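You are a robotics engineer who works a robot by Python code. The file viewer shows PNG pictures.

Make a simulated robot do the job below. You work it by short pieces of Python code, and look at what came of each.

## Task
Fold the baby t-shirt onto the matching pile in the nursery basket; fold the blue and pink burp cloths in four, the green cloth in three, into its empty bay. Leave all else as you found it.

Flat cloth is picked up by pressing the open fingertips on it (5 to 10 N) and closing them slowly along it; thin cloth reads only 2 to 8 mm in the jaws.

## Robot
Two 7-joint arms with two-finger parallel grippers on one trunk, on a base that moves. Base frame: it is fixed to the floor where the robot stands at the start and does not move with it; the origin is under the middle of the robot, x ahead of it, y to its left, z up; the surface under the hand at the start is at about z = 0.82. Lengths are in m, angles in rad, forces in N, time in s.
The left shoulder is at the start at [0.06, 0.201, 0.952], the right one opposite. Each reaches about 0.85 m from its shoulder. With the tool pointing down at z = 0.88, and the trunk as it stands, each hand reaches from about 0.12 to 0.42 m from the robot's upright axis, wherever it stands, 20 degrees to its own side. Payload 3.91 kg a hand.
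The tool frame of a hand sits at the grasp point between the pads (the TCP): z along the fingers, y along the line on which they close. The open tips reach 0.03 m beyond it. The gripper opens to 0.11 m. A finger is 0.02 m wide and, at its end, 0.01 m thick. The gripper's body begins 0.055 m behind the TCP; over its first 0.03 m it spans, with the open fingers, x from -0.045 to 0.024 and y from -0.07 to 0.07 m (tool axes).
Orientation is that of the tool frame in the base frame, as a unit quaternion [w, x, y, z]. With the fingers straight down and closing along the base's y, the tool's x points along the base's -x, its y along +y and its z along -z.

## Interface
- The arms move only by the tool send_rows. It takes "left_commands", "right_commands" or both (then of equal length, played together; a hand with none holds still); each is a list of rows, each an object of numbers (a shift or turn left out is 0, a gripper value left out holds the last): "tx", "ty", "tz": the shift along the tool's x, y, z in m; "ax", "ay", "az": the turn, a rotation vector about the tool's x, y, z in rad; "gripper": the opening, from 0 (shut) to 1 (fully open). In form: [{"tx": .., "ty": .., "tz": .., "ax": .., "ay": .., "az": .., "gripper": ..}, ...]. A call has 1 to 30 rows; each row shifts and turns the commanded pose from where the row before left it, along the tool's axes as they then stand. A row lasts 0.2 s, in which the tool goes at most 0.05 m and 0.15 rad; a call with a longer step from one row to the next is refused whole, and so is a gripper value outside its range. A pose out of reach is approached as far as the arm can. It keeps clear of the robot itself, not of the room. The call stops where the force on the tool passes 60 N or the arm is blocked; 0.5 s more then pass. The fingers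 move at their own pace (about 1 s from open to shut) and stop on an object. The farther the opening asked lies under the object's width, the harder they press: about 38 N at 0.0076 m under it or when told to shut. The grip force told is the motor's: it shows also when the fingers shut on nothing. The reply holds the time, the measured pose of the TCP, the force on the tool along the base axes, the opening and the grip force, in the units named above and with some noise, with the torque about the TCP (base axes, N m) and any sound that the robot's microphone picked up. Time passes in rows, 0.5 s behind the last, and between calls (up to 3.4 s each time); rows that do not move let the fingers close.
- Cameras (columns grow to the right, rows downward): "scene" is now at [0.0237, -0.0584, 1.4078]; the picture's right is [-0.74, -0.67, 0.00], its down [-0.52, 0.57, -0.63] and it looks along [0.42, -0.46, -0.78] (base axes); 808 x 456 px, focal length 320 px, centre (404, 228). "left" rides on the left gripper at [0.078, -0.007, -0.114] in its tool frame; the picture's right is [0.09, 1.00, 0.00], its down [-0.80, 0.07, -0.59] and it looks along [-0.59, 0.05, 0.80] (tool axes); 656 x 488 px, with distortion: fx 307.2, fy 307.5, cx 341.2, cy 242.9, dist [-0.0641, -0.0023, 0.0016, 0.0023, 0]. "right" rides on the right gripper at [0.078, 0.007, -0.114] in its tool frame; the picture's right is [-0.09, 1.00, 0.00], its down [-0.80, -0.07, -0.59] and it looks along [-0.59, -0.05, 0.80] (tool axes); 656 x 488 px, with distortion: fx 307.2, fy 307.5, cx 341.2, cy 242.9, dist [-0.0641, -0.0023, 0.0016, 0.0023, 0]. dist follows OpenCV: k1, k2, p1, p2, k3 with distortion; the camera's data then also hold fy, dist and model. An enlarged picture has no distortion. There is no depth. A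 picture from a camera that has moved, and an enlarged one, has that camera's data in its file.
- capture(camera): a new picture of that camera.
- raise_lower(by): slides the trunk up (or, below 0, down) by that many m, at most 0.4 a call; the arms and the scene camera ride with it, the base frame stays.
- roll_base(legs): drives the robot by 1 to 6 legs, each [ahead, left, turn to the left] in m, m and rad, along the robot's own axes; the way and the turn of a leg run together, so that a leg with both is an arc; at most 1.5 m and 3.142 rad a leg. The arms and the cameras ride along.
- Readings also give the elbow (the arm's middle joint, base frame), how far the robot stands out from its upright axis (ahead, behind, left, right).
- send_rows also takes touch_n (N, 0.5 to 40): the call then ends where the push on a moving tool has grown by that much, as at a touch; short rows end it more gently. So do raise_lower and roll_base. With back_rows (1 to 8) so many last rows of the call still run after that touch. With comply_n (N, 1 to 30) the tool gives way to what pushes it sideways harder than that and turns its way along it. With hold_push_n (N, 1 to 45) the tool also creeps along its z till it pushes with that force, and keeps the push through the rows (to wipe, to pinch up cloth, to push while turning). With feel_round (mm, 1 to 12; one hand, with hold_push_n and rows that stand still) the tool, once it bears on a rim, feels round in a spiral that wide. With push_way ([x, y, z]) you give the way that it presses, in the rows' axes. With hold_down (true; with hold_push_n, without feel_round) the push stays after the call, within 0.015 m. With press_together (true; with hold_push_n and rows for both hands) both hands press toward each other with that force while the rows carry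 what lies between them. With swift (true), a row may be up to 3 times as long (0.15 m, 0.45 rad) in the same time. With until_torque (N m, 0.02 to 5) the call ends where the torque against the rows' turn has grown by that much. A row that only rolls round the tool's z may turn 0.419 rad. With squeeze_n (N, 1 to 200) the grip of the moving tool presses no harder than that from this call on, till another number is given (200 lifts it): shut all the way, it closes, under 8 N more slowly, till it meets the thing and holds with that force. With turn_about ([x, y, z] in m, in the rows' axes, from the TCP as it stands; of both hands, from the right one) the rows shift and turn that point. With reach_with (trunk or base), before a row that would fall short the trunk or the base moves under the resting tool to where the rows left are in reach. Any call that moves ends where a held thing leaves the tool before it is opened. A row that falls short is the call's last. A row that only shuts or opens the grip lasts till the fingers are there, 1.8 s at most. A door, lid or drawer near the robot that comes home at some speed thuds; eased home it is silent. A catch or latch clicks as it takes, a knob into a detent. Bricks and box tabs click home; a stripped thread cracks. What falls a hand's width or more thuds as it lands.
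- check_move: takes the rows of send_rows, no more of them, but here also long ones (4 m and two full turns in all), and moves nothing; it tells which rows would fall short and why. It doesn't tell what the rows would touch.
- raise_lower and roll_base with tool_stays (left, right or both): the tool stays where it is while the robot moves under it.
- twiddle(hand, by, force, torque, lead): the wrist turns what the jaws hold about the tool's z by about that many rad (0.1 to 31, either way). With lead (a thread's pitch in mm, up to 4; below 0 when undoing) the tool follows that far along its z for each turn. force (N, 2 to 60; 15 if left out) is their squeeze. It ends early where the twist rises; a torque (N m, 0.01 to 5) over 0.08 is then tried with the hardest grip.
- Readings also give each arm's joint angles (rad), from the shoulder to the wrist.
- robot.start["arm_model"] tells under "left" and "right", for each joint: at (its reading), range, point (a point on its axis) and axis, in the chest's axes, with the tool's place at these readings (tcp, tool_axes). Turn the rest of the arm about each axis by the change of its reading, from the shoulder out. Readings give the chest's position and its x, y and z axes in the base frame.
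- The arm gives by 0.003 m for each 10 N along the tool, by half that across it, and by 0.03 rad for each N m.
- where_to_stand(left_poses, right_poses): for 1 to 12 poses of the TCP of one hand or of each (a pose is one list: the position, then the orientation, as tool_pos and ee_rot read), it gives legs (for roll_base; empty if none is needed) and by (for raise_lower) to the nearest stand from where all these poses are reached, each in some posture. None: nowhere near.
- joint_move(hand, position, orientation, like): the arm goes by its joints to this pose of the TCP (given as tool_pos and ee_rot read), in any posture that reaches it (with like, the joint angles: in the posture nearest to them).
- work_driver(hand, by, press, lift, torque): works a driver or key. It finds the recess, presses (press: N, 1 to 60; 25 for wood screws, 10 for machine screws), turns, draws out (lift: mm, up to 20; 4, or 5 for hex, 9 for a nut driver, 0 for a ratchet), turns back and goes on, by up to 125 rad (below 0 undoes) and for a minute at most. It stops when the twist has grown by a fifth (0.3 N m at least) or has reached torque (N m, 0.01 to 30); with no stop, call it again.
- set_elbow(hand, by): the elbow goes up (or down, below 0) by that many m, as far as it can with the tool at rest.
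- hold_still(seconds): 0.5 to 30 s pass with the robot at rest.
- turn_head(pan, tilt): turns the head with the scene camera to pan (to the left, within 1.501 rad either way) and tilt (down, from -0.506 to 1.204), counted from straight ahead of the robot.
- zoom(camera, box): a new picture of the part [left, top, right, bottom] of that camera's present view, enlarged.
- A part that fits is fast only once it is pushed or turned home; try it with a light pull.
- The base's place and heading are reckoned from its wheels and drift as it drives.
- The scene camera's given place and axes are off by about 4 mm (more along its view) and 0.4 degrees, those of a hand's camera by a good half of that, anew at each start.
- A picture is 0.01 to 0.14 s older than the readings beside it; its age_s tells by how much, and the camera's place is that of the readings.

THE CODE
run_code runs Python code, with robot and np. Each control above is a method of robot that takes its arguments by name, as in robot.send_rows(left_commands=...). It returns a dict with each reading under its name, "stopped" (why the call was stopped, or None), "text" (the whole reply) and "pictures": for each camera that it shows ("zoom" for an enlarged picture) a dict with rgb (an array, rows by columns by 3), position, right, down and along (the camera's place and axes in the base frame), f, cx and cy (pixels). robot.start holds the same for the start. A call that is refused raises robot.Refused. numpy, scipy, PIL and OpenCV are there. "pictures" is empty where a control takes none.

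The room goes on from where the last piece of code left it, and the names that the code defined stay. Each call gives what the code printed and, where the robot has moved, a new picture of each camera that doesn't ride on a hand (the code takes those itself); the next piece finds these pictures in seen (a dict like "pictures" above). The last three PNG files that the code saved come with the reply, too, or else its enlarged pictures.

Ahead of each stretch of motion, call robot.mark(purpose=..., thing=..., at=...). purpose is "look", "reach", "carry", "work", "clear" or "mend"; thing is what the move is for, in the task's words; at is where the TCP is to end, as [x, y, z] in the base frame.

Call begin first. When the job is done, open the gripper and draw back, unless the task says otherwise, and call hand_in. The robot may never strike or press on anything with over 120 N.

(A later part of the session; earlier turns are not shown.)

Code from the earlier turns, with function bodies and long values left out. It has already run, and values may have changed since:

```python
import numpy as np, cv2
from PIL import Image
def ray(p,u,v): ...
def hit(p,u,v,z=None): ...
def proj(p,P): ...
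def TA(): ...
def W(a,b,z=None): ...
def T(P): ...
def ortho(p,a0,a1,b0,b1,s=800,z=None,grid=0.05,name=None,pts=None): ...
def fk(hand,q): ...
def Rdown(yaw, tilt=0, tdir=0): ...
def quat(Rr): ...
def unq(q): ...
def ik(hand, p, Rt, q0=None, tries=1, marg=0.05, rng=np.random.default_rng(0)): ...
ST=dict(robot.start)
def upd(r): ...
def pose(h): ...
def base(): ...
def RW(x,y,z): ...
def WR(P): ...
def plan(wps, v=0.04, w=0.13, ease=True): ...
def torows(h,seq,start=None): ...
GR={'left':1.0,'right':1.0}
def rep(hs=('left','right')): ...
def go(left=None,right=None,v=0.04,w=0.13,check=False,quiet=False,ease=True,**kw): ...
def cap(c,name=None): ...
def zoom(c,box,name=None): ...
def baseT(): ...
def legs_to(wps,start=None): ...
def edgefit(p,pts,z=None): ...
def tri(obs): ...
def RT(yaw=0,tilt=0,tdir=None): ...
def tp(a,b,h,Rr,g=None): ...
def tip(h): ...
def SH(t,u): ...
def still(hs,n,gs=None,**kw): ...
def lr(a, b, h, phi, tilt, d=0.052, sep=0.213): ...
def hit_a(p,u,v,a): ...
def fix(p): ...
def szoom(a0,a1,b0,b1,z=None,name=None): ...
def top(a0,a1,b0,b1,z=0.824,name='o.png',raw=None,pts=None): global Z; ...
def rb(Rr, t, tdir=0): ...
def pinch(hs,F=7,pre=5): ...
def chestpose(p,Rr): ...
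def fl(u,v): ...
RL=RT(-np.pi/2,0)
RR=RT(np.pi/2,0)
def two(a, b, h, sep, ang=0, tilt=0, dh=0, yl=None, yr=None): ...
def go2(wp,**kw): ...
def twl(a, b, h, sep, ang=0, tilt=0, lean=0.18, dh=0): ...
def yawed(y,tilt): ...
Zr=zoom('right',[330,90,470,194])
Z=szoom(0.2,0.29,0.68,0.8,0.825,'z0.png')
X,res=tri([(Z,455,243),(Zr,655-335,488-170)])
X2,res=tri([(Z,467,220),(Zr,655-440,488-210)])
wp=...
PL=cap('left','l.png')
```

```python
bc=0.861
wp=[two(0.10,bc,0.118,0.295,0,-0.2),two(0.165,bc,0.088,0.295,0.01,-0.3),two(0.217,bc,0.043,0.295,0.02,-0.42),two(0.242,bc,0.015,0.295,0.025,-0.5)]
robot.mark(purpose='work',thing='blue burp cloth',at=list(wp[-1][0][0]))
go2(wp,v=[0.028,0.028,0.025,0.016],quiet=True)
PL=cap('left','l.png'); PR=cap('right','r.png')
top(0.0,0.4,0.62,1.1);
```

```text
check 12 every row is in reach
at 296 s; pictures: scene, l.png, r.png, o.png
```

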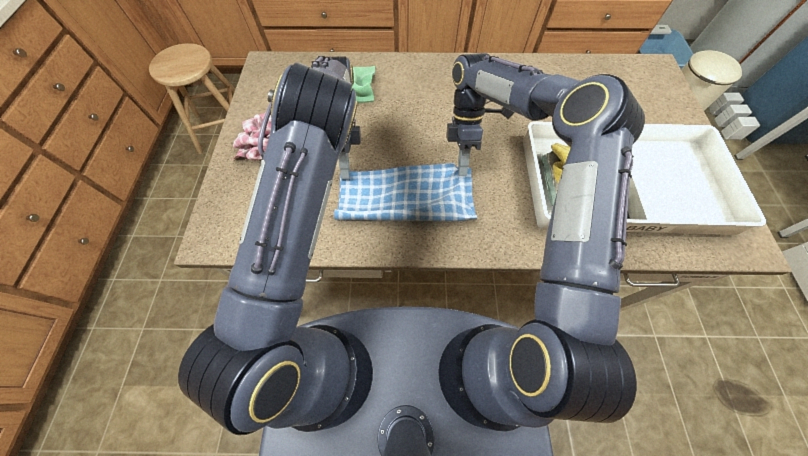

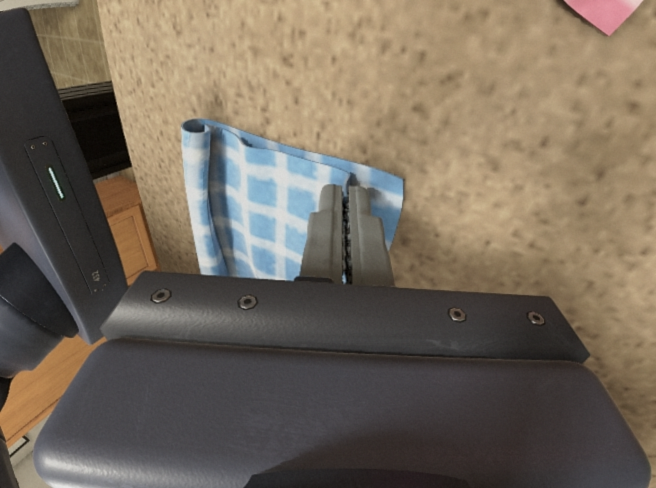

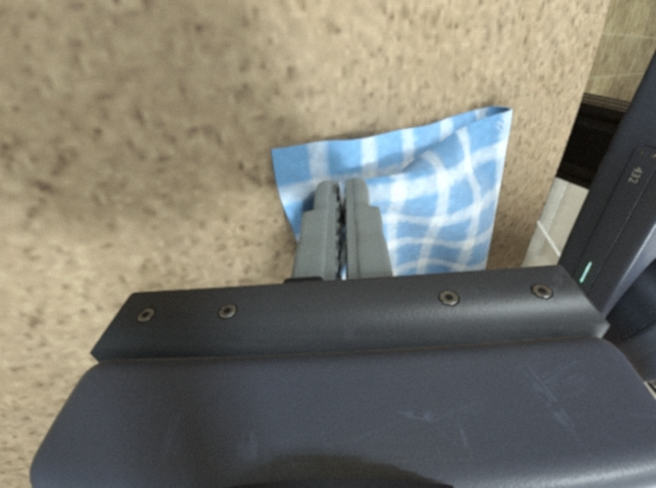

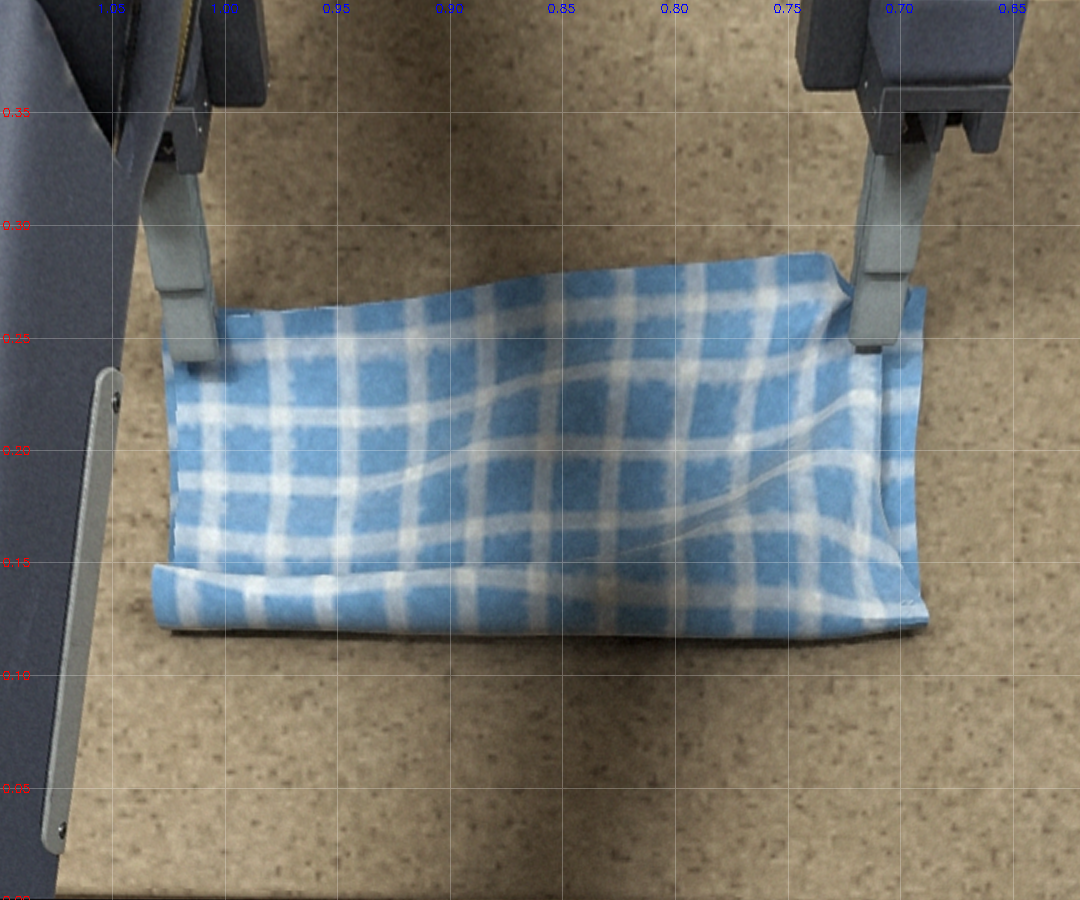

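```python
robot.mark(purpose='mend',thing='blue burp cloth',at=list(W(-0.04,1.0,0.9)))
wp=[two(0.17,bc,0.08,0.295,0.0,-0.35),two(0.05,bc,0.115,0.295,-0.02,-0.25),two(-0.05,bc,0.06,0.295,-0.04,-0.3)]
go2(wp,v=[0.03,0.03,0.022])
PL=cap('left','l.png'); PR=cap('right','r.png')
top(-0.08,0.32,0.62,1.1);
```

```text
check 15 every row is in reach
left T [-0.0343  1.0092  0.9104] F [-0.2  1.3  0.5] w 0.0018 gf 38.0 elb [0.15 0.14 1.38] q [-1.07  0.61 -0.96  2.35  0.27  0.81 -1.66]
right T [-0.0468  0.7135  0.9089] F [-0.1  0.  -0.4] w 0.0027 gf 37.6 elb [ 0.2  -0.32  1.34] q [ 0.15  0.42  0.48  2.38 -0.54  0.88 -0.7 ]
 err left [-1.2  0.3  1.7] 0.005 rows 15
 err right [-0.1  0.3  0.2] 0.004 rows 15
["left joints allow a turn about the tool's z of: [2.967, -4.538]", "right joints allow a turn about the tool's z of: [5.236, -3.142]"]
at 300 s; pictures: scene, l.png, r.png, o.png
```

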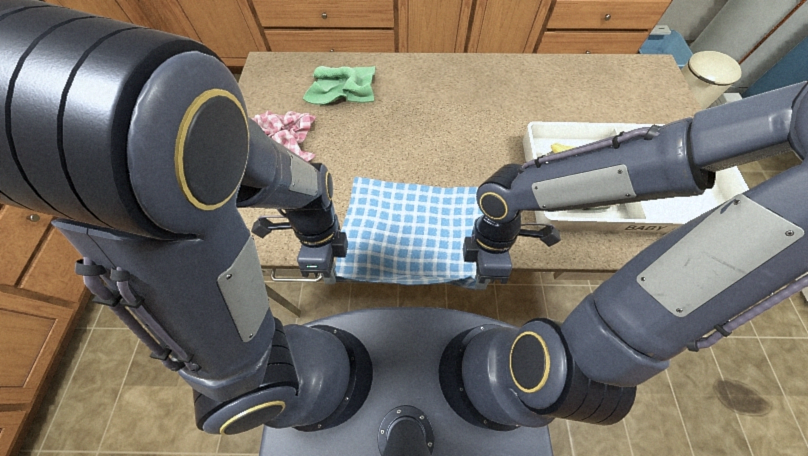

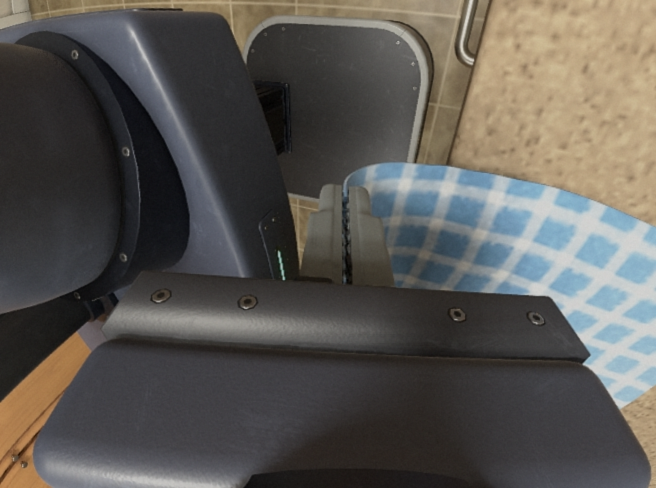

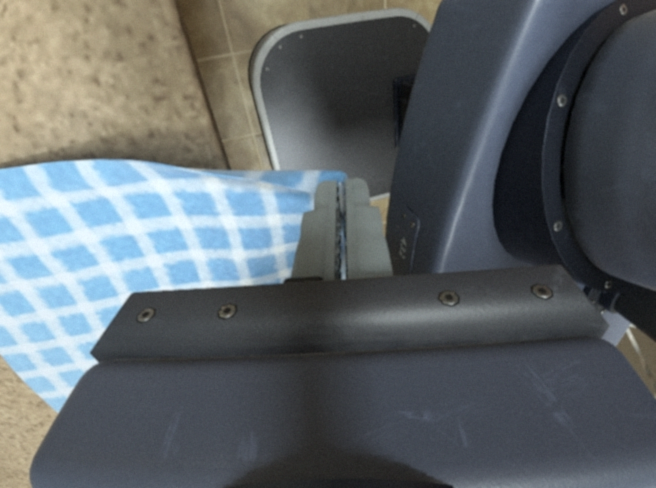

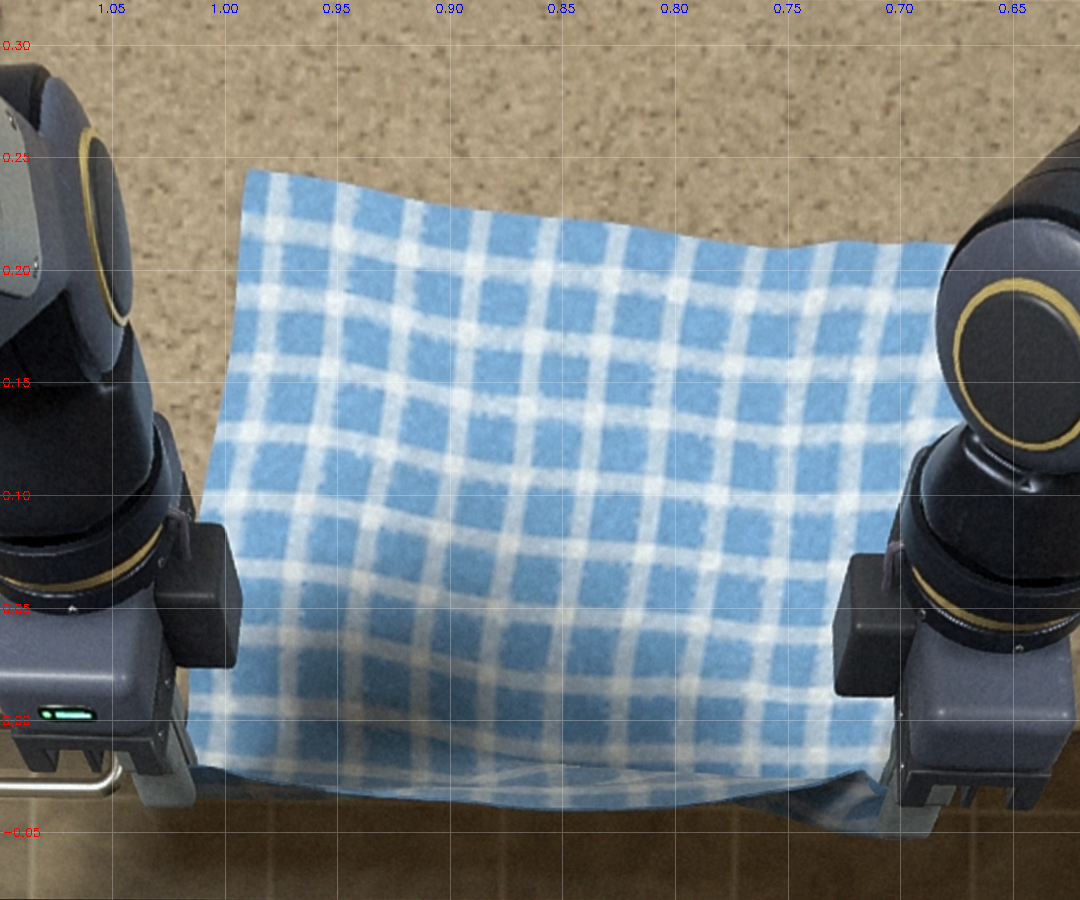

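```python
ea=np.array([0.9945,-0.1045]); m=np.array([0.198,0.834]); an=-0.143
def fw(s,h,tilt,ang=None): 
    q=m+ea*s; return two(q[0],q[1],h,0.294,an if ang is None else ang,tilt)
wp=[fw(-0.215,0.10,-0.25,-0.09),fw(-0.165,0.118,-0.22,-0.12),fw(-0.082,0.088,-0.3),fw(-0.027,0.043,-0.42),fw(0,0.015,-0.5)]
robot.mark(purpose='work',thing='blue burp cloth',at=list(wp[-1][0][0]))
go2(wp,v=[0.028,0.03,0.03,0.026,0.018],quiet=True)
PL=cap('left','l.png'); PR=cap('right','r.png')
top(-0.02,0.33,0.6,1.06);
```

```text
check 14 every row is in reach
at 303 s; pictures: scene, l.png, r.png, o.png
```

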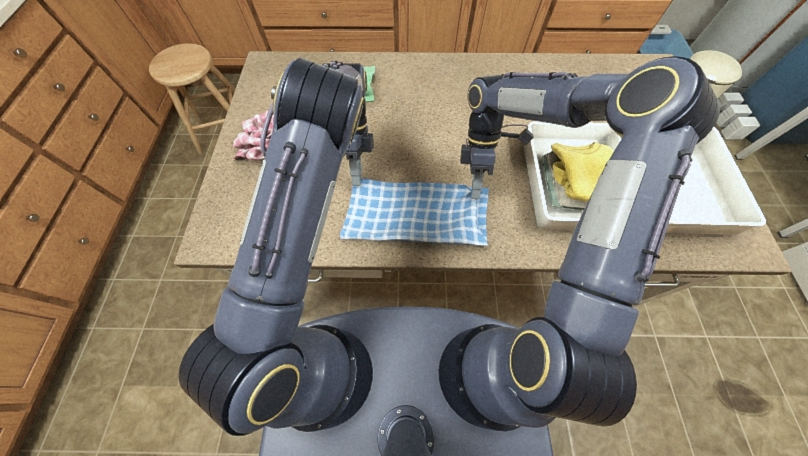

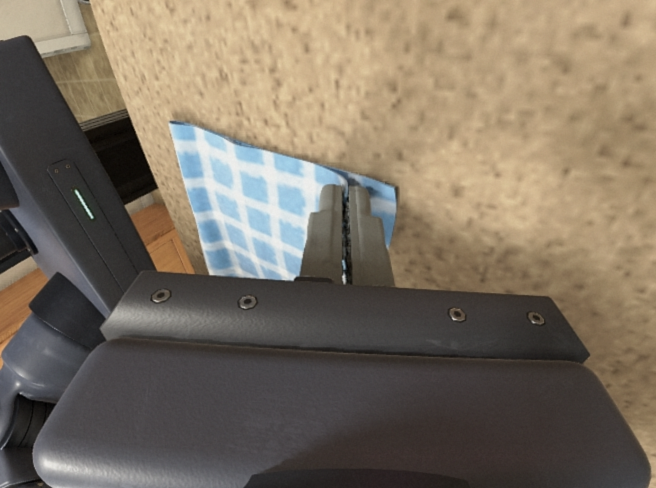

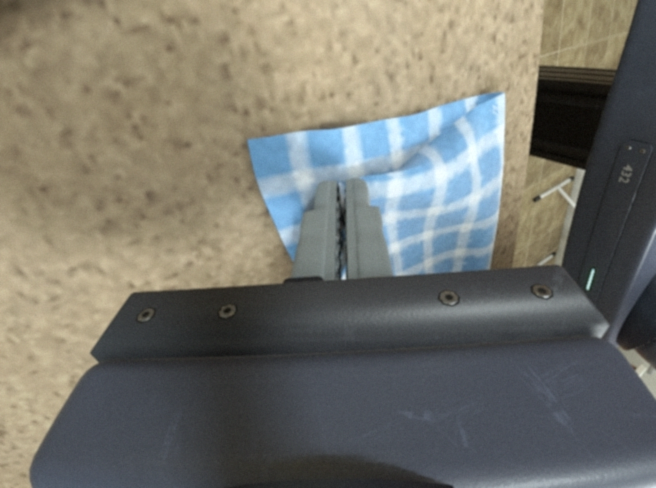

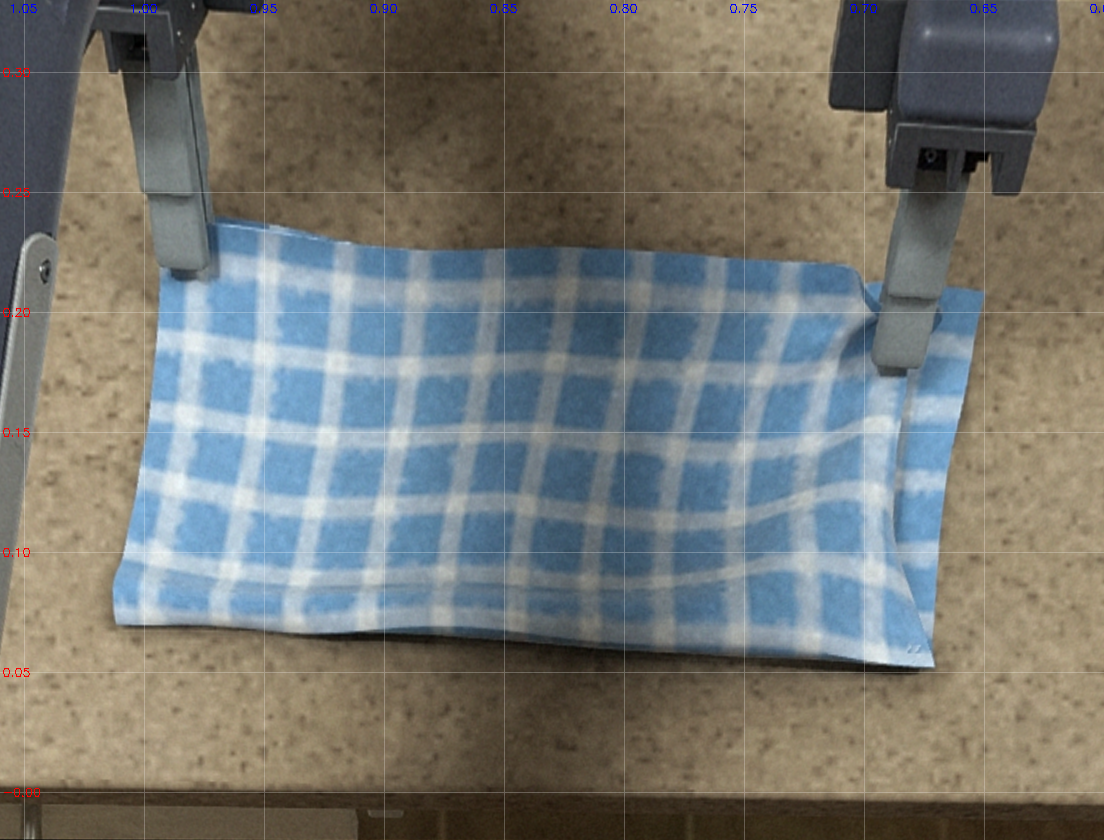

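```python
robot.mark(purpose='clear',thing='blue burp cloth',at=list(W(0.24,0.98,0.95)))
still(['left','right'],2,gs=[0.1,0.17])
wp=[fw(0.02,0.017,-0.5),fw(0.04,0.035,-0.42),fw(0.035,0.10,-0.1)]
go2(wp,v=[0.014,0.02,0.035],quiet=True)
robot.mark(purpose='reach',thing='blue burp cloth',at=list(W(0.22,0.98,0.86)))
r=upd(robot.roll_base(legs=legs_to([(-0.305,0.78,0.0)]))); print(r['stopped'],baseT())
PL=cap('left','l.png'); PR=cap('right','r.png')
top(-0.02,0.33,0.6,1.06);
```

```text
check 7 every row is in reach
None [-0.30559548  0.78108892  0.00182702]
at 309 s; pictures: scene, l.png, r.png, o.png
```

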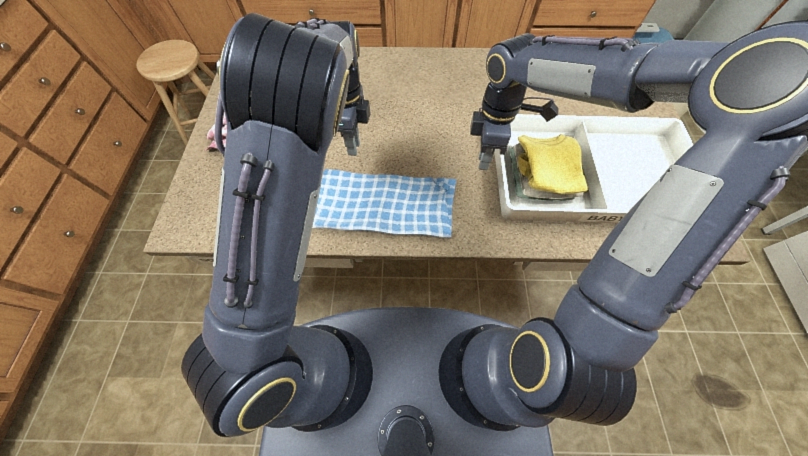

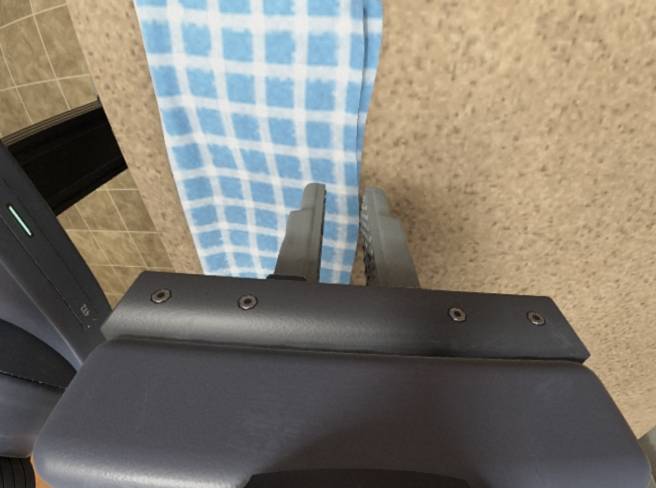

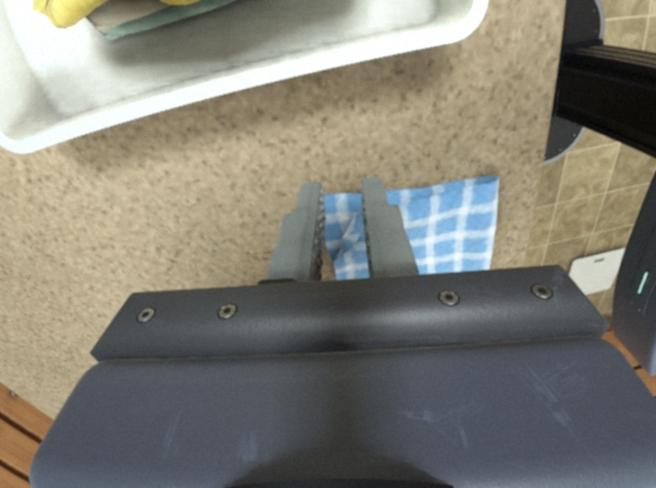

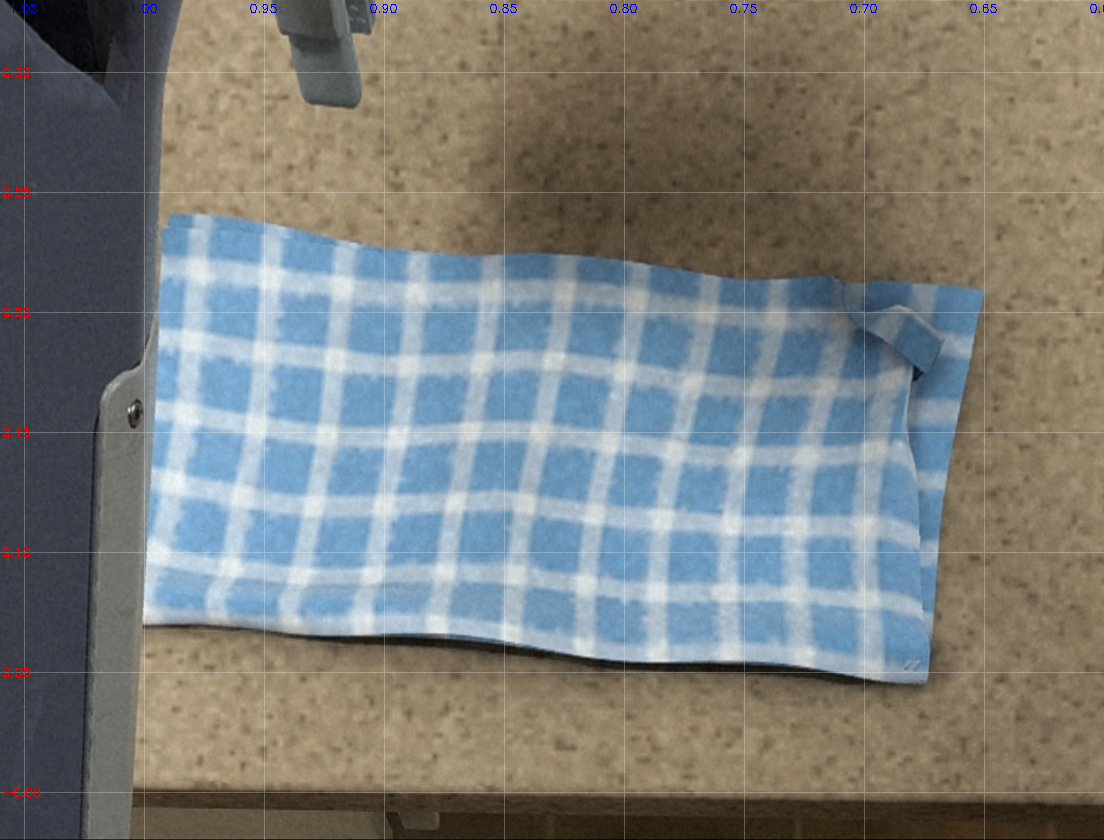

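```python
def chestpose(p,Rr):
    C=np.array(ST['chest axes']).T; c=np.array(ST['chest position']); return C.T@(p-c),C.T@Rr.as_matrix()
q=np.array(ST['left_joint angles']); print(fk('left',q)[0].round(3),chestpose(*pose('left'))[0].round(3))
yf=np.radians(-187); 
tgt=tp(0.225,0.975,0.08,RT(yf,0))
for q0 in ([0.23,0.9,0.59,1.3,-0.79,1.31,-2.58],[0.1,0.8,0.3,1.4,-0.6,1.1,-2.6],[0,0.8,0,1.4,-0.4,1.1,-2.6]):
    q,e=ik('left',*chestpose(tgt[0],tgt[1]),q0); print(q.round(2),round(e,4),(fk('left',q)[2][3]).round(2))
```

```text
[ 0.531  0.118 -0.106] [ 0.532  0.116 -0.107]
[ 0.32  0.8   0.61  1.5  -0.85  1.18 -2.67] 0.0 [0.29 0.35 0.2 ]
[ 0.14  0.74  0.33  1.5  -0.66  1.08 -2.79] 0.0 [0.28 0.32 0.22]
[-0.01  0.72  0.1   1.5  -0.49  1.02 -2.9 ] 0.0001 [0.28 0.29 0.24]
at 309 s; pictures: none, as the robot has not moved
```

```python
r=upd(robot.joint_move(hand='left',position=[float(x) for x in tgt[0]],orientation=[float(x) for x in quat(tgt[1])],like=[0.32,0.8,0.61,1.5,-0.85,1.18,-2.67])); print(r['stopped']); rep(['left'])
hdg=np.radians(-96.5)  # along the strip, from the left end to the right
RfL=rb(RT(hdg-np.pi/2,0),0.05,hdg); RnR=rb(RT(hdg+np.pi/2,0),0.05,hdg)
Lw=[tp(0.225,0.976,0.07,RfL,0.35),tp(0.221,0.977,0.035,RfL,0.35)]
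Rw=[tp(0.095,0.93,0.085,RT(0.05,0),0.35),tp(0.086,0.994,0.035,RnR,0.35)]
r=go(Lw,Rw,check=True)
if 'every row is in reach' in r['text']:
    go(Lw,Rw,v=[0.04,0.025])
    PL=cap('left'); PR=cap('right')
    a=ortho(PL,0.15,0.29,0.91,1.05,s=4000,z=0.823,name='l.png',grid=0.01,pts=[(0.221,0.977)]);
    b=ortho(PR,0.02,0.16,0.92,1.06,s=4000,z=0.823,name='r.png',grid=0.01,pts=[(0.086,0.994)]);
```

```text
None
left T [0.225  0.9751 0.9301] F [0.  0.8 0.2] w 0.0189 gf 0.0 elb [0.29 0.35 1.26] q [ 0.31  0.79  0.6   1.5  -0.84  1.17 -2.68]
check 14 every row is in reach
left T [0.2215 0.9786 0.8847] F [-0.2  1.   0.6] w 0.0378 gf 0.1 elb [0.3  0.36 1.24] q [ 0.36  0.85  0.57  1.54 -0.86  1.05 -2.67]
right T [0.0863 0.9946 0.8855] F [0.  0.2 0.2] w 0.0377 gf 0.0 elb [ 0.27 -0.02  1.25] q [-0.84  1.22  0.09  1.19 -0.38  1.09  1.23]
 err left [-0.3  0.2 -0.3] 0.007 rows 15
 err right [0.6 0.6 0.5] 0.002 rows 15
["left joints allow a turn about the tool's z of: [0.349, -6.283]", "right joints allow a turn about the tool's z of: [2.443, -4.538]"]
at 316 s; pictures: scene, l.png, r.png
```

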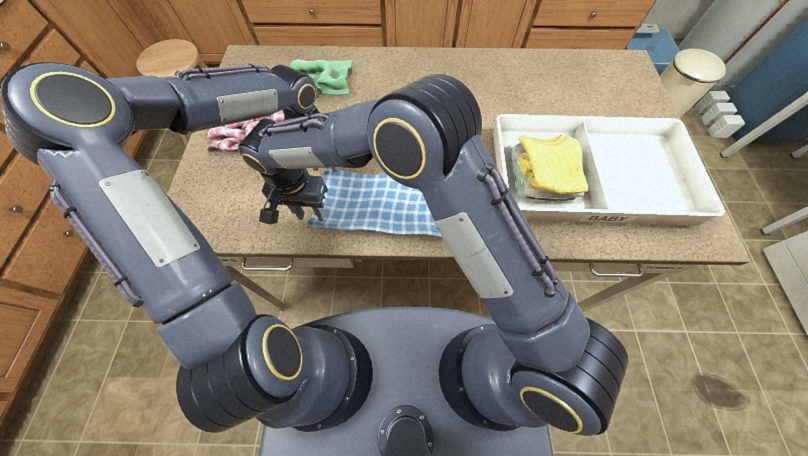

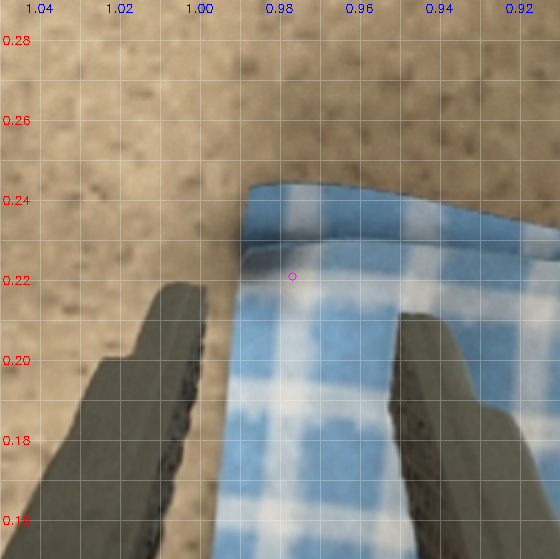

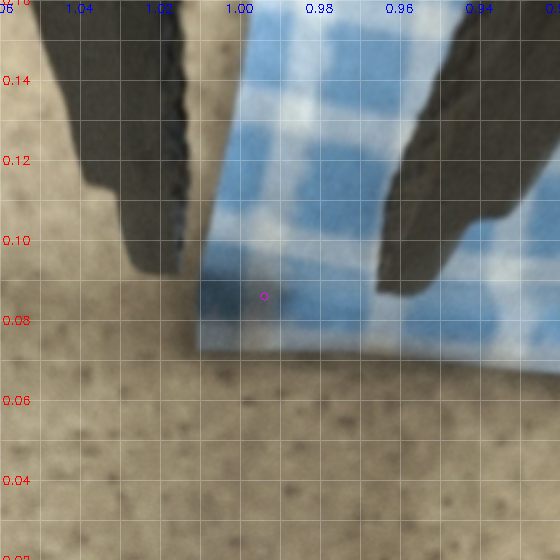

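```python
go([tp(0.215,0.9745,0.008,RfL)],[tp(0.087,0.993,0.008,RnR)],v=0.014,quiet=True)
robot.mark(purpose='work',thing='blue burp cloth',at=list(pose('left')[0]))
pinch(['left','right'],F=8)
if min(ST['left_grasp_force'],ST['right_grasp_force'])<20:
    tl,tr=tip('left'),tip('right')
    go([tp(tl[0],tl[1],tl[2]+0.003,RfL)],[tp(tr[0],tr[1],tr[2]+0.003,RnR)],v=0.002,quiet=True); rep()
go([tp(0.213,0.962,0.042,RfL)],[tp(0.085,0.980,0.042,RnR)],v=0.014)
PL=cap('left'); PR=cap('right')
Zl=zoom('left',[200,60,480,268]); Image.fromarray(Zl['rgb'][::-1,::-1]).save('l.png')
Zr=zoom('right',[200,60,480,268]); Image.fromarray(Zr['rgb'][::-1,::-1]).save('r.png')
```

```text
STOP stopped in row 8 (left hand): the held thing left the tool; the commanded pose is now the measured one
left tip [0.2153 0.9745 0.0027] w 0.0126 gf 1.2 F [-0.6, 0.3, 2.3]
right tip [0.0876 0.9927 0.0029] w 0.0146 gf 2.9 F [-1.4, 1.2, 3.2]
left T [0.2158 0.9759 0.8553] F [ 0.3 -0.2  2. ] w 0.0072 gf 14.6 elb [0.31 0.36 1.23] q [ 0.35  0.89  0.54  1.57 -0.9   0.99 -2.64]
right T [0.0877 0.9944 0.8546] F [-0.5  1.9  0.3] w 0.004 gf 10.2 elb [ 0.28 -0.01  1.23] q [-0.83  1.27  0.08  1.19 -0.38  1.03  1.24]
left T [0.2129 0.9636 0.8916] F [0.3 0.1 0.5] w 0.007 gf 13.6 elb [0.3  0.35 1.25] q [ 0.32  0.83  0.57  1.58 -0.85  1.05 -2.63]
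right T [0.0846 0.9815 0.8918] F [-0.3  0.9  0. ] w 0.004 gf 9.3 elb [ 0.27 -0.03  1.26] q [-0.83  1.18  0.08  1.25 -0.37  1.07  1.23]
 err left [ 0.1 -0.3 -0.4] 0.004 rows 4
 err right [ 0.3 -0.5 -0.2] 0.002 rows 4
["left joints allow a turn about the tool's z of: [0.524, -5.934]", "right joints allow a turn about the tool's z of: [2.443, -4.538]"]
at 322 s; pictures: scene, l.png, r.png
```

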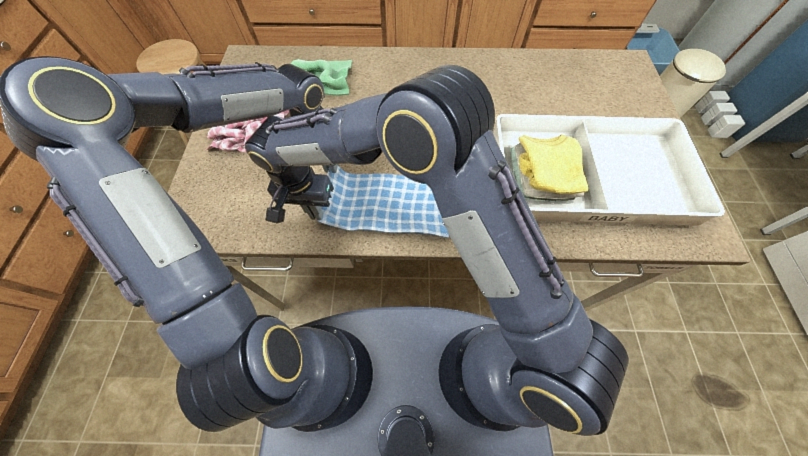

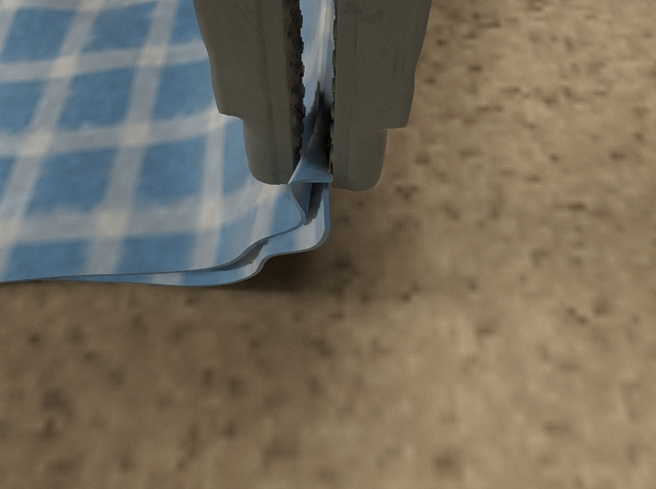

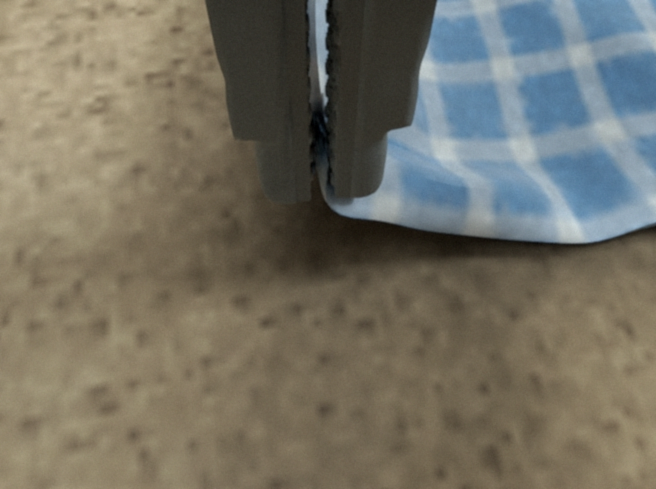

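```python
def pair(mid,h,sep,hd,tilt,lean,left_far=True):
    # hands on an edge across the fold direction hd; tilt>0 leans the tips toward hd
    n=np.array([np.cos(hd+np.pi/2),np.sin(hd+np.pi/2)])*sep/2
    l=tp(mid[0]+n[0],mid[1]+n[1],h,rb(RT(hd-np.pi/2,lean),tilt,hd))
    r=tp(mid[0]-n[0],mid[1]-n[1],h,rb(RT(hd+np.pi/2,lean),tilt,hd))
    return l,r
m=np.array([0.125,0.693]); e=np.array([np.cos(hdg),np.sin(hdg)]); h2=hdg-0.025
wp=[pair(m+e*s,h,0.127,h2,t,l) for s,h,t,l in [(-0.23,0.098,0.0,0.06),(-0.16,0.118,-0.1,0.12),(-0.082,0.088,-0.2,0.15),(-0.027,0.044,-0.27,0.15),(0,0.018,-0.3,0.15)]]
robot.mark(purpose='work',thing='blue burp cloth',at=list(wp[-1][0][0]))
go2(wp,v=[0.028,0.03,0.03,0.026,0.018])
PL=cap('left','l.png'); PR=cap('right','r.png')
top(-0.02,0.33,0.6,0.95);
```

```text
check 15 every row is in reach
left T [0.1901 0.6754 0.8673] F [ 0.5 -0.5  0. ] w 0.0069 gf 13.8 elb [0.36 0.08 1.16] q [-0.47  1.4   0.44  0.88 -0.85  1.56 -2.25]
right T [0.0548 0.6919 0.8671] F [-0.4 -0.1  0.5] w 0.0042 gf 10.2 elb [ 0.24 -0.25  1.34] q [-0.3   0.58 -0.11  2.3  -0.58  0.11  0.93]
 err left [ 0.3 -1.1  1. ] 0.005 rows 15
 err right [ 2.4 -0.3  0.8] 0.01 rows 15
["left joints allow a turn about the tool's z of: [0.698, -5.76]", "right joints allow a turn about the tool's z of: [3.84, -4.712]"]
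at 326 s; pictures: scene, l.png, r.png, o.png
```

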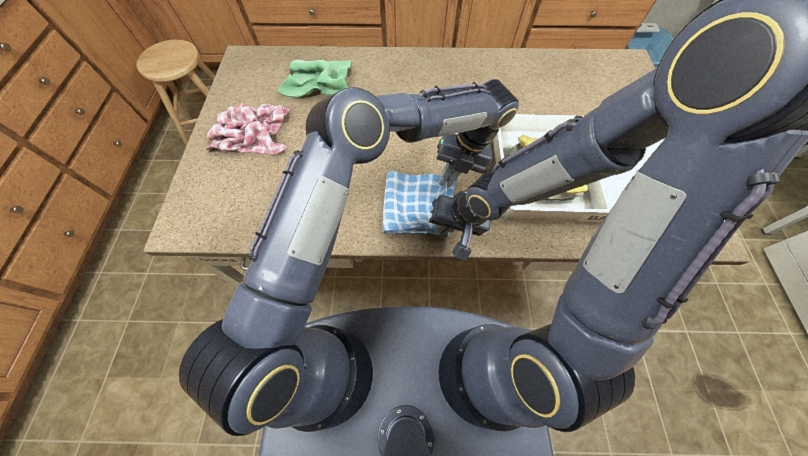

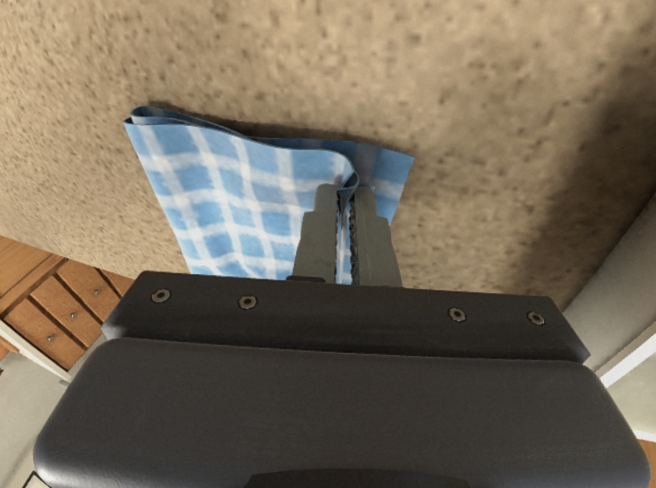

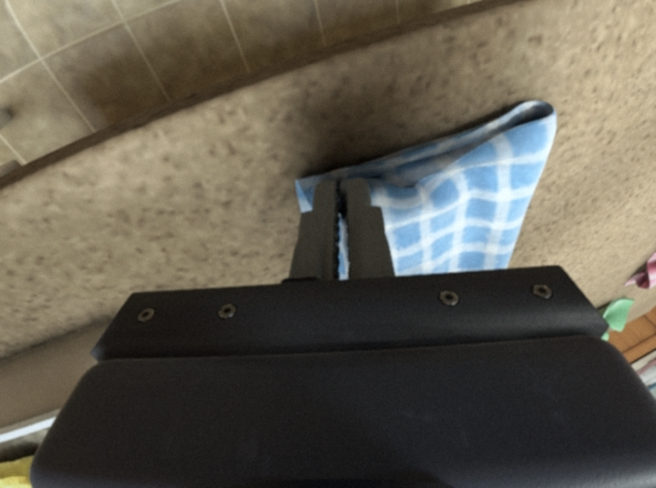

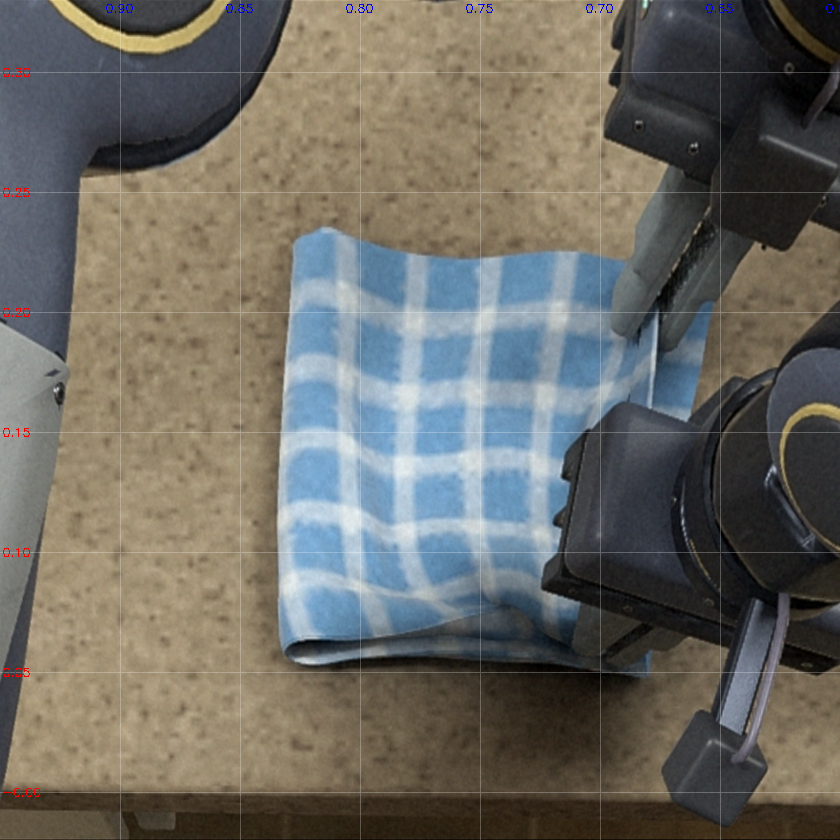

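```python
robot.mark(purpose='clear',thing='blue burp cloth',at=list(W(0.19,0.66,0.92)))
still(['left','right'],2,gs=[0.12,0.19])
def withg(p,g): return tuple((x[0],x[1],g) for x in p)
wp=[pair(m+e*0.022,0.019,0.127,h2,-0.3,0.15),pair(m+e*0.04,0.036,0.127,h2,-0.2,0.12),pair(m+e*0.02,0.09,0.127,h2,0,0.08)]
hd2=np.radians(-92.5); m2=np.array([0.143,0.817])
wp+=[withg(pair(m2+e*0.03,0.085,0.128,hd2,0.05,0.03),0.35),withg(pair(m2,0.05,0.128,hd2,0.07,0.0),0.35)]
go2(wp,v=[0.014,0.02,0.03,0.035,0.025])
PL=cap('left'); PR=cap('right')
ortho(PL,0.03,0.27,0.63,0.88,s=2800,z=0.827,name='l.png',grid=0.01,pts=[tip('left')]);
ortho(PR,0.03,0.27,0.63,0.88,s=2800,z=0.827,name='r.png',grid=0.01,pts=[tip('right')]);
top(0.0,0.3,0.6,0.9,z=0.827);
```

```text
check 12 every row is in reach
left T [0.2074 0.8159 0.8991] F [-0.2  1.1  0.7] w 0.0389 gf 0.1 elb [0.34 0.27 1.24] q [ 0.02  0.97  0.56  1.49 -0.84  1.08 -2.3 ]
right T [0.0792 0.8221 0.9005] F [-0.1  0.2  0.2] w 0.0391 gf 0.0 elb [ 0.27 -0.14  1.32] q [-0.61  0.84  0.08  1.76 -0.52  0.88  1.11]
 err left [ 0.1  0.5 -0.8] 0.003 rows 12
 err right [-0.2 -0.   0.6] 0.006 rows 12
["left joints allow a turn about the tool's z of: [0.873, -5.411]", "right joints allow a turn about the tool's z of: [2.793, -2.967]"]
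at 336 s; pictures: scene, l.png, r.png, o.png
```

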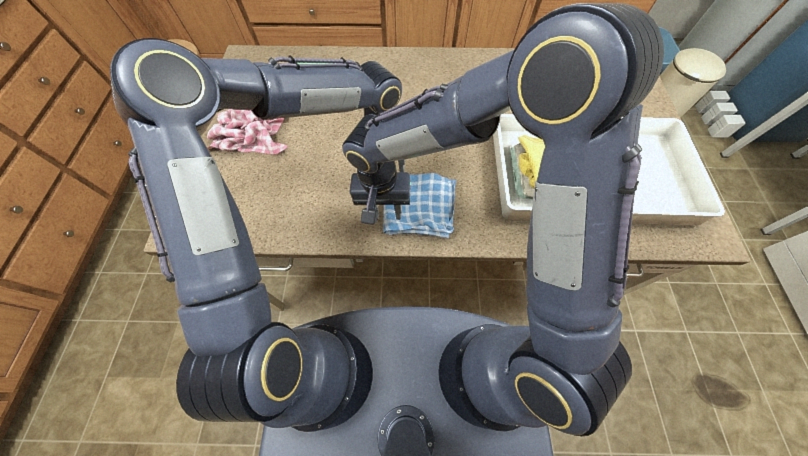

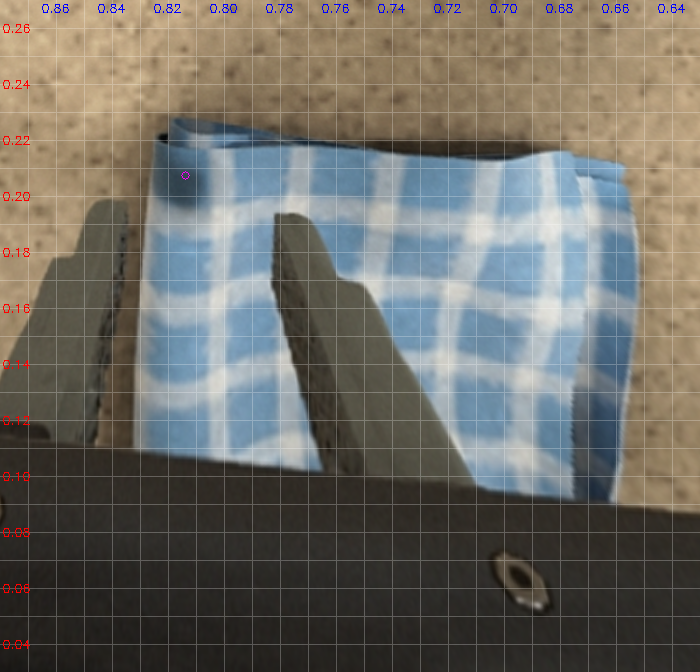

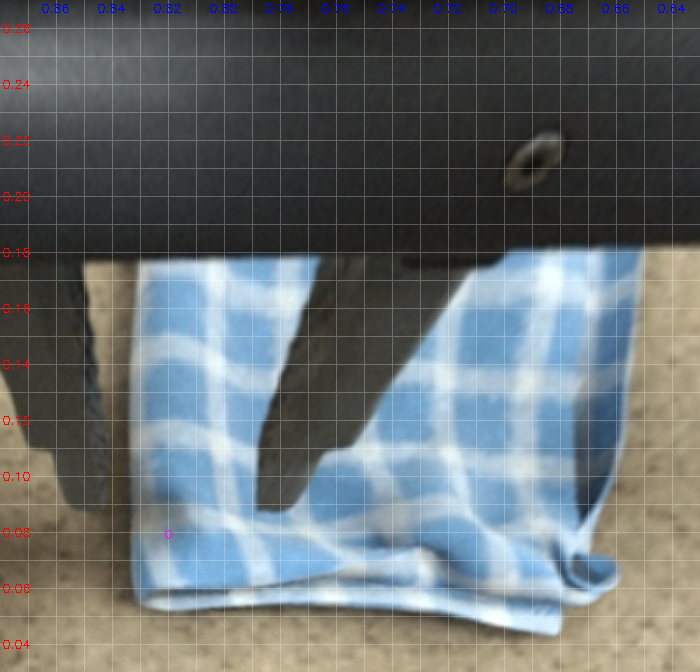

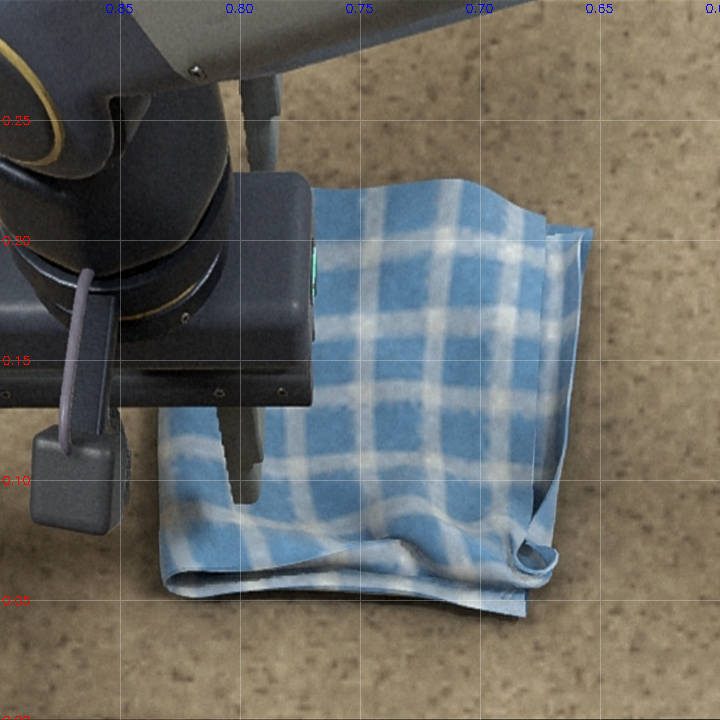

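```python
Pl,Pr=pair(m2,0.05,0.128,hd2,0.07,0.0)
go([tp(0.203,0.811,0.012,Pl[1])],[tp(0.076,0.817,0.012,Pr[1])],v=0.016,quiet=True)
robot.mark(purpose='work',thing='blue burp cloth',at=list(pose('left')[0]))
def pinch(hs,F=7,pre=5):
    gs={h:[GR[h]]*pre+list(np.linspace(GR[h],0,6)[1:])+[0,0] for h in hs}
    r=upd(robot.send_rows(**{h+'_commands':[{'gripper':float(g)} for g in gs[h]] for h in hs},hold_push_n=F))
    if r['stopped']:
        print('STOP',r['stopped'])
        r=upd(robot.send_rows(**{h+'_commands':[{'gripper':0.0}]*2 for h in hs}))
    for h in hs:
        GR[h]=0; print(h,'tip',tip(h).round(4),'w',ST[h+'_grip_width'],'gf',ST[h+'_grasp_force'],'F',ST[h+'_ft_force'])
    return r
pinch(['left','right'],F=8,pre=6)
robot.mark(purpose='carry',thing='blue burp cloth',at=list(W(0.2,0.22,0.87)))
go([tp(0.203,0.803,0.045,Pl[1])],[tp(0.076,0.809,0.045,Pr[1])],v=0.014)
PL=cap('left'); PR=cap('right')
Zl=zoom('left',[200,60,480,268]); Image.fromarray(Zl['rgb'][::-1,::-1]).save('l.png')
Zr=zoom('right',[200,60,480,268]); Image.fromarray(Zr['rgb'][::-1,::-1]).save('r.png')
```

```text
STOP stopped in row 9 (right hand): the held thing left the tool; the commanded pose is now the measured one
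left tip [0.2019 0.808  0.0062] w 0.0062 gf 30.9 F [2.3, -3.2, 9.2]
right tip [0.0778 0.8161 0.0048] w 0.0044 gf 37.9 F [-0.5, 4.5, 5.0]
left T [0.2023 0.8059 0.8914] F [ 2.2 -2.8  0.4] w 0.0046 gf 24.5 elb [0.34 0.26 1.24] q [-0.01  0.99  0.55  1.49 -0.85  1.06 -2.28]
right T [0.0773 0.812  0.8931] F [-2.8  4.   0.2] w 0.0032 gf 38.9 elb [ 0.27 -0.15  1.32] q [-0.58  0.84  0.09  1.8  -0.54  0.85  1.12]
 err left [-0.2 -1.1 -3.5] 0.008 rows 4
 err right [-1.5  0.5 -1.8] 0.004 rows 4
["left joints allow a turn about the tool's z of: [0.873, -5.236]", "right joints allow a turn about the tool's z of: [2.793, -2.967]"]
at 344 s; pictures: scene, l.png, r.png
```

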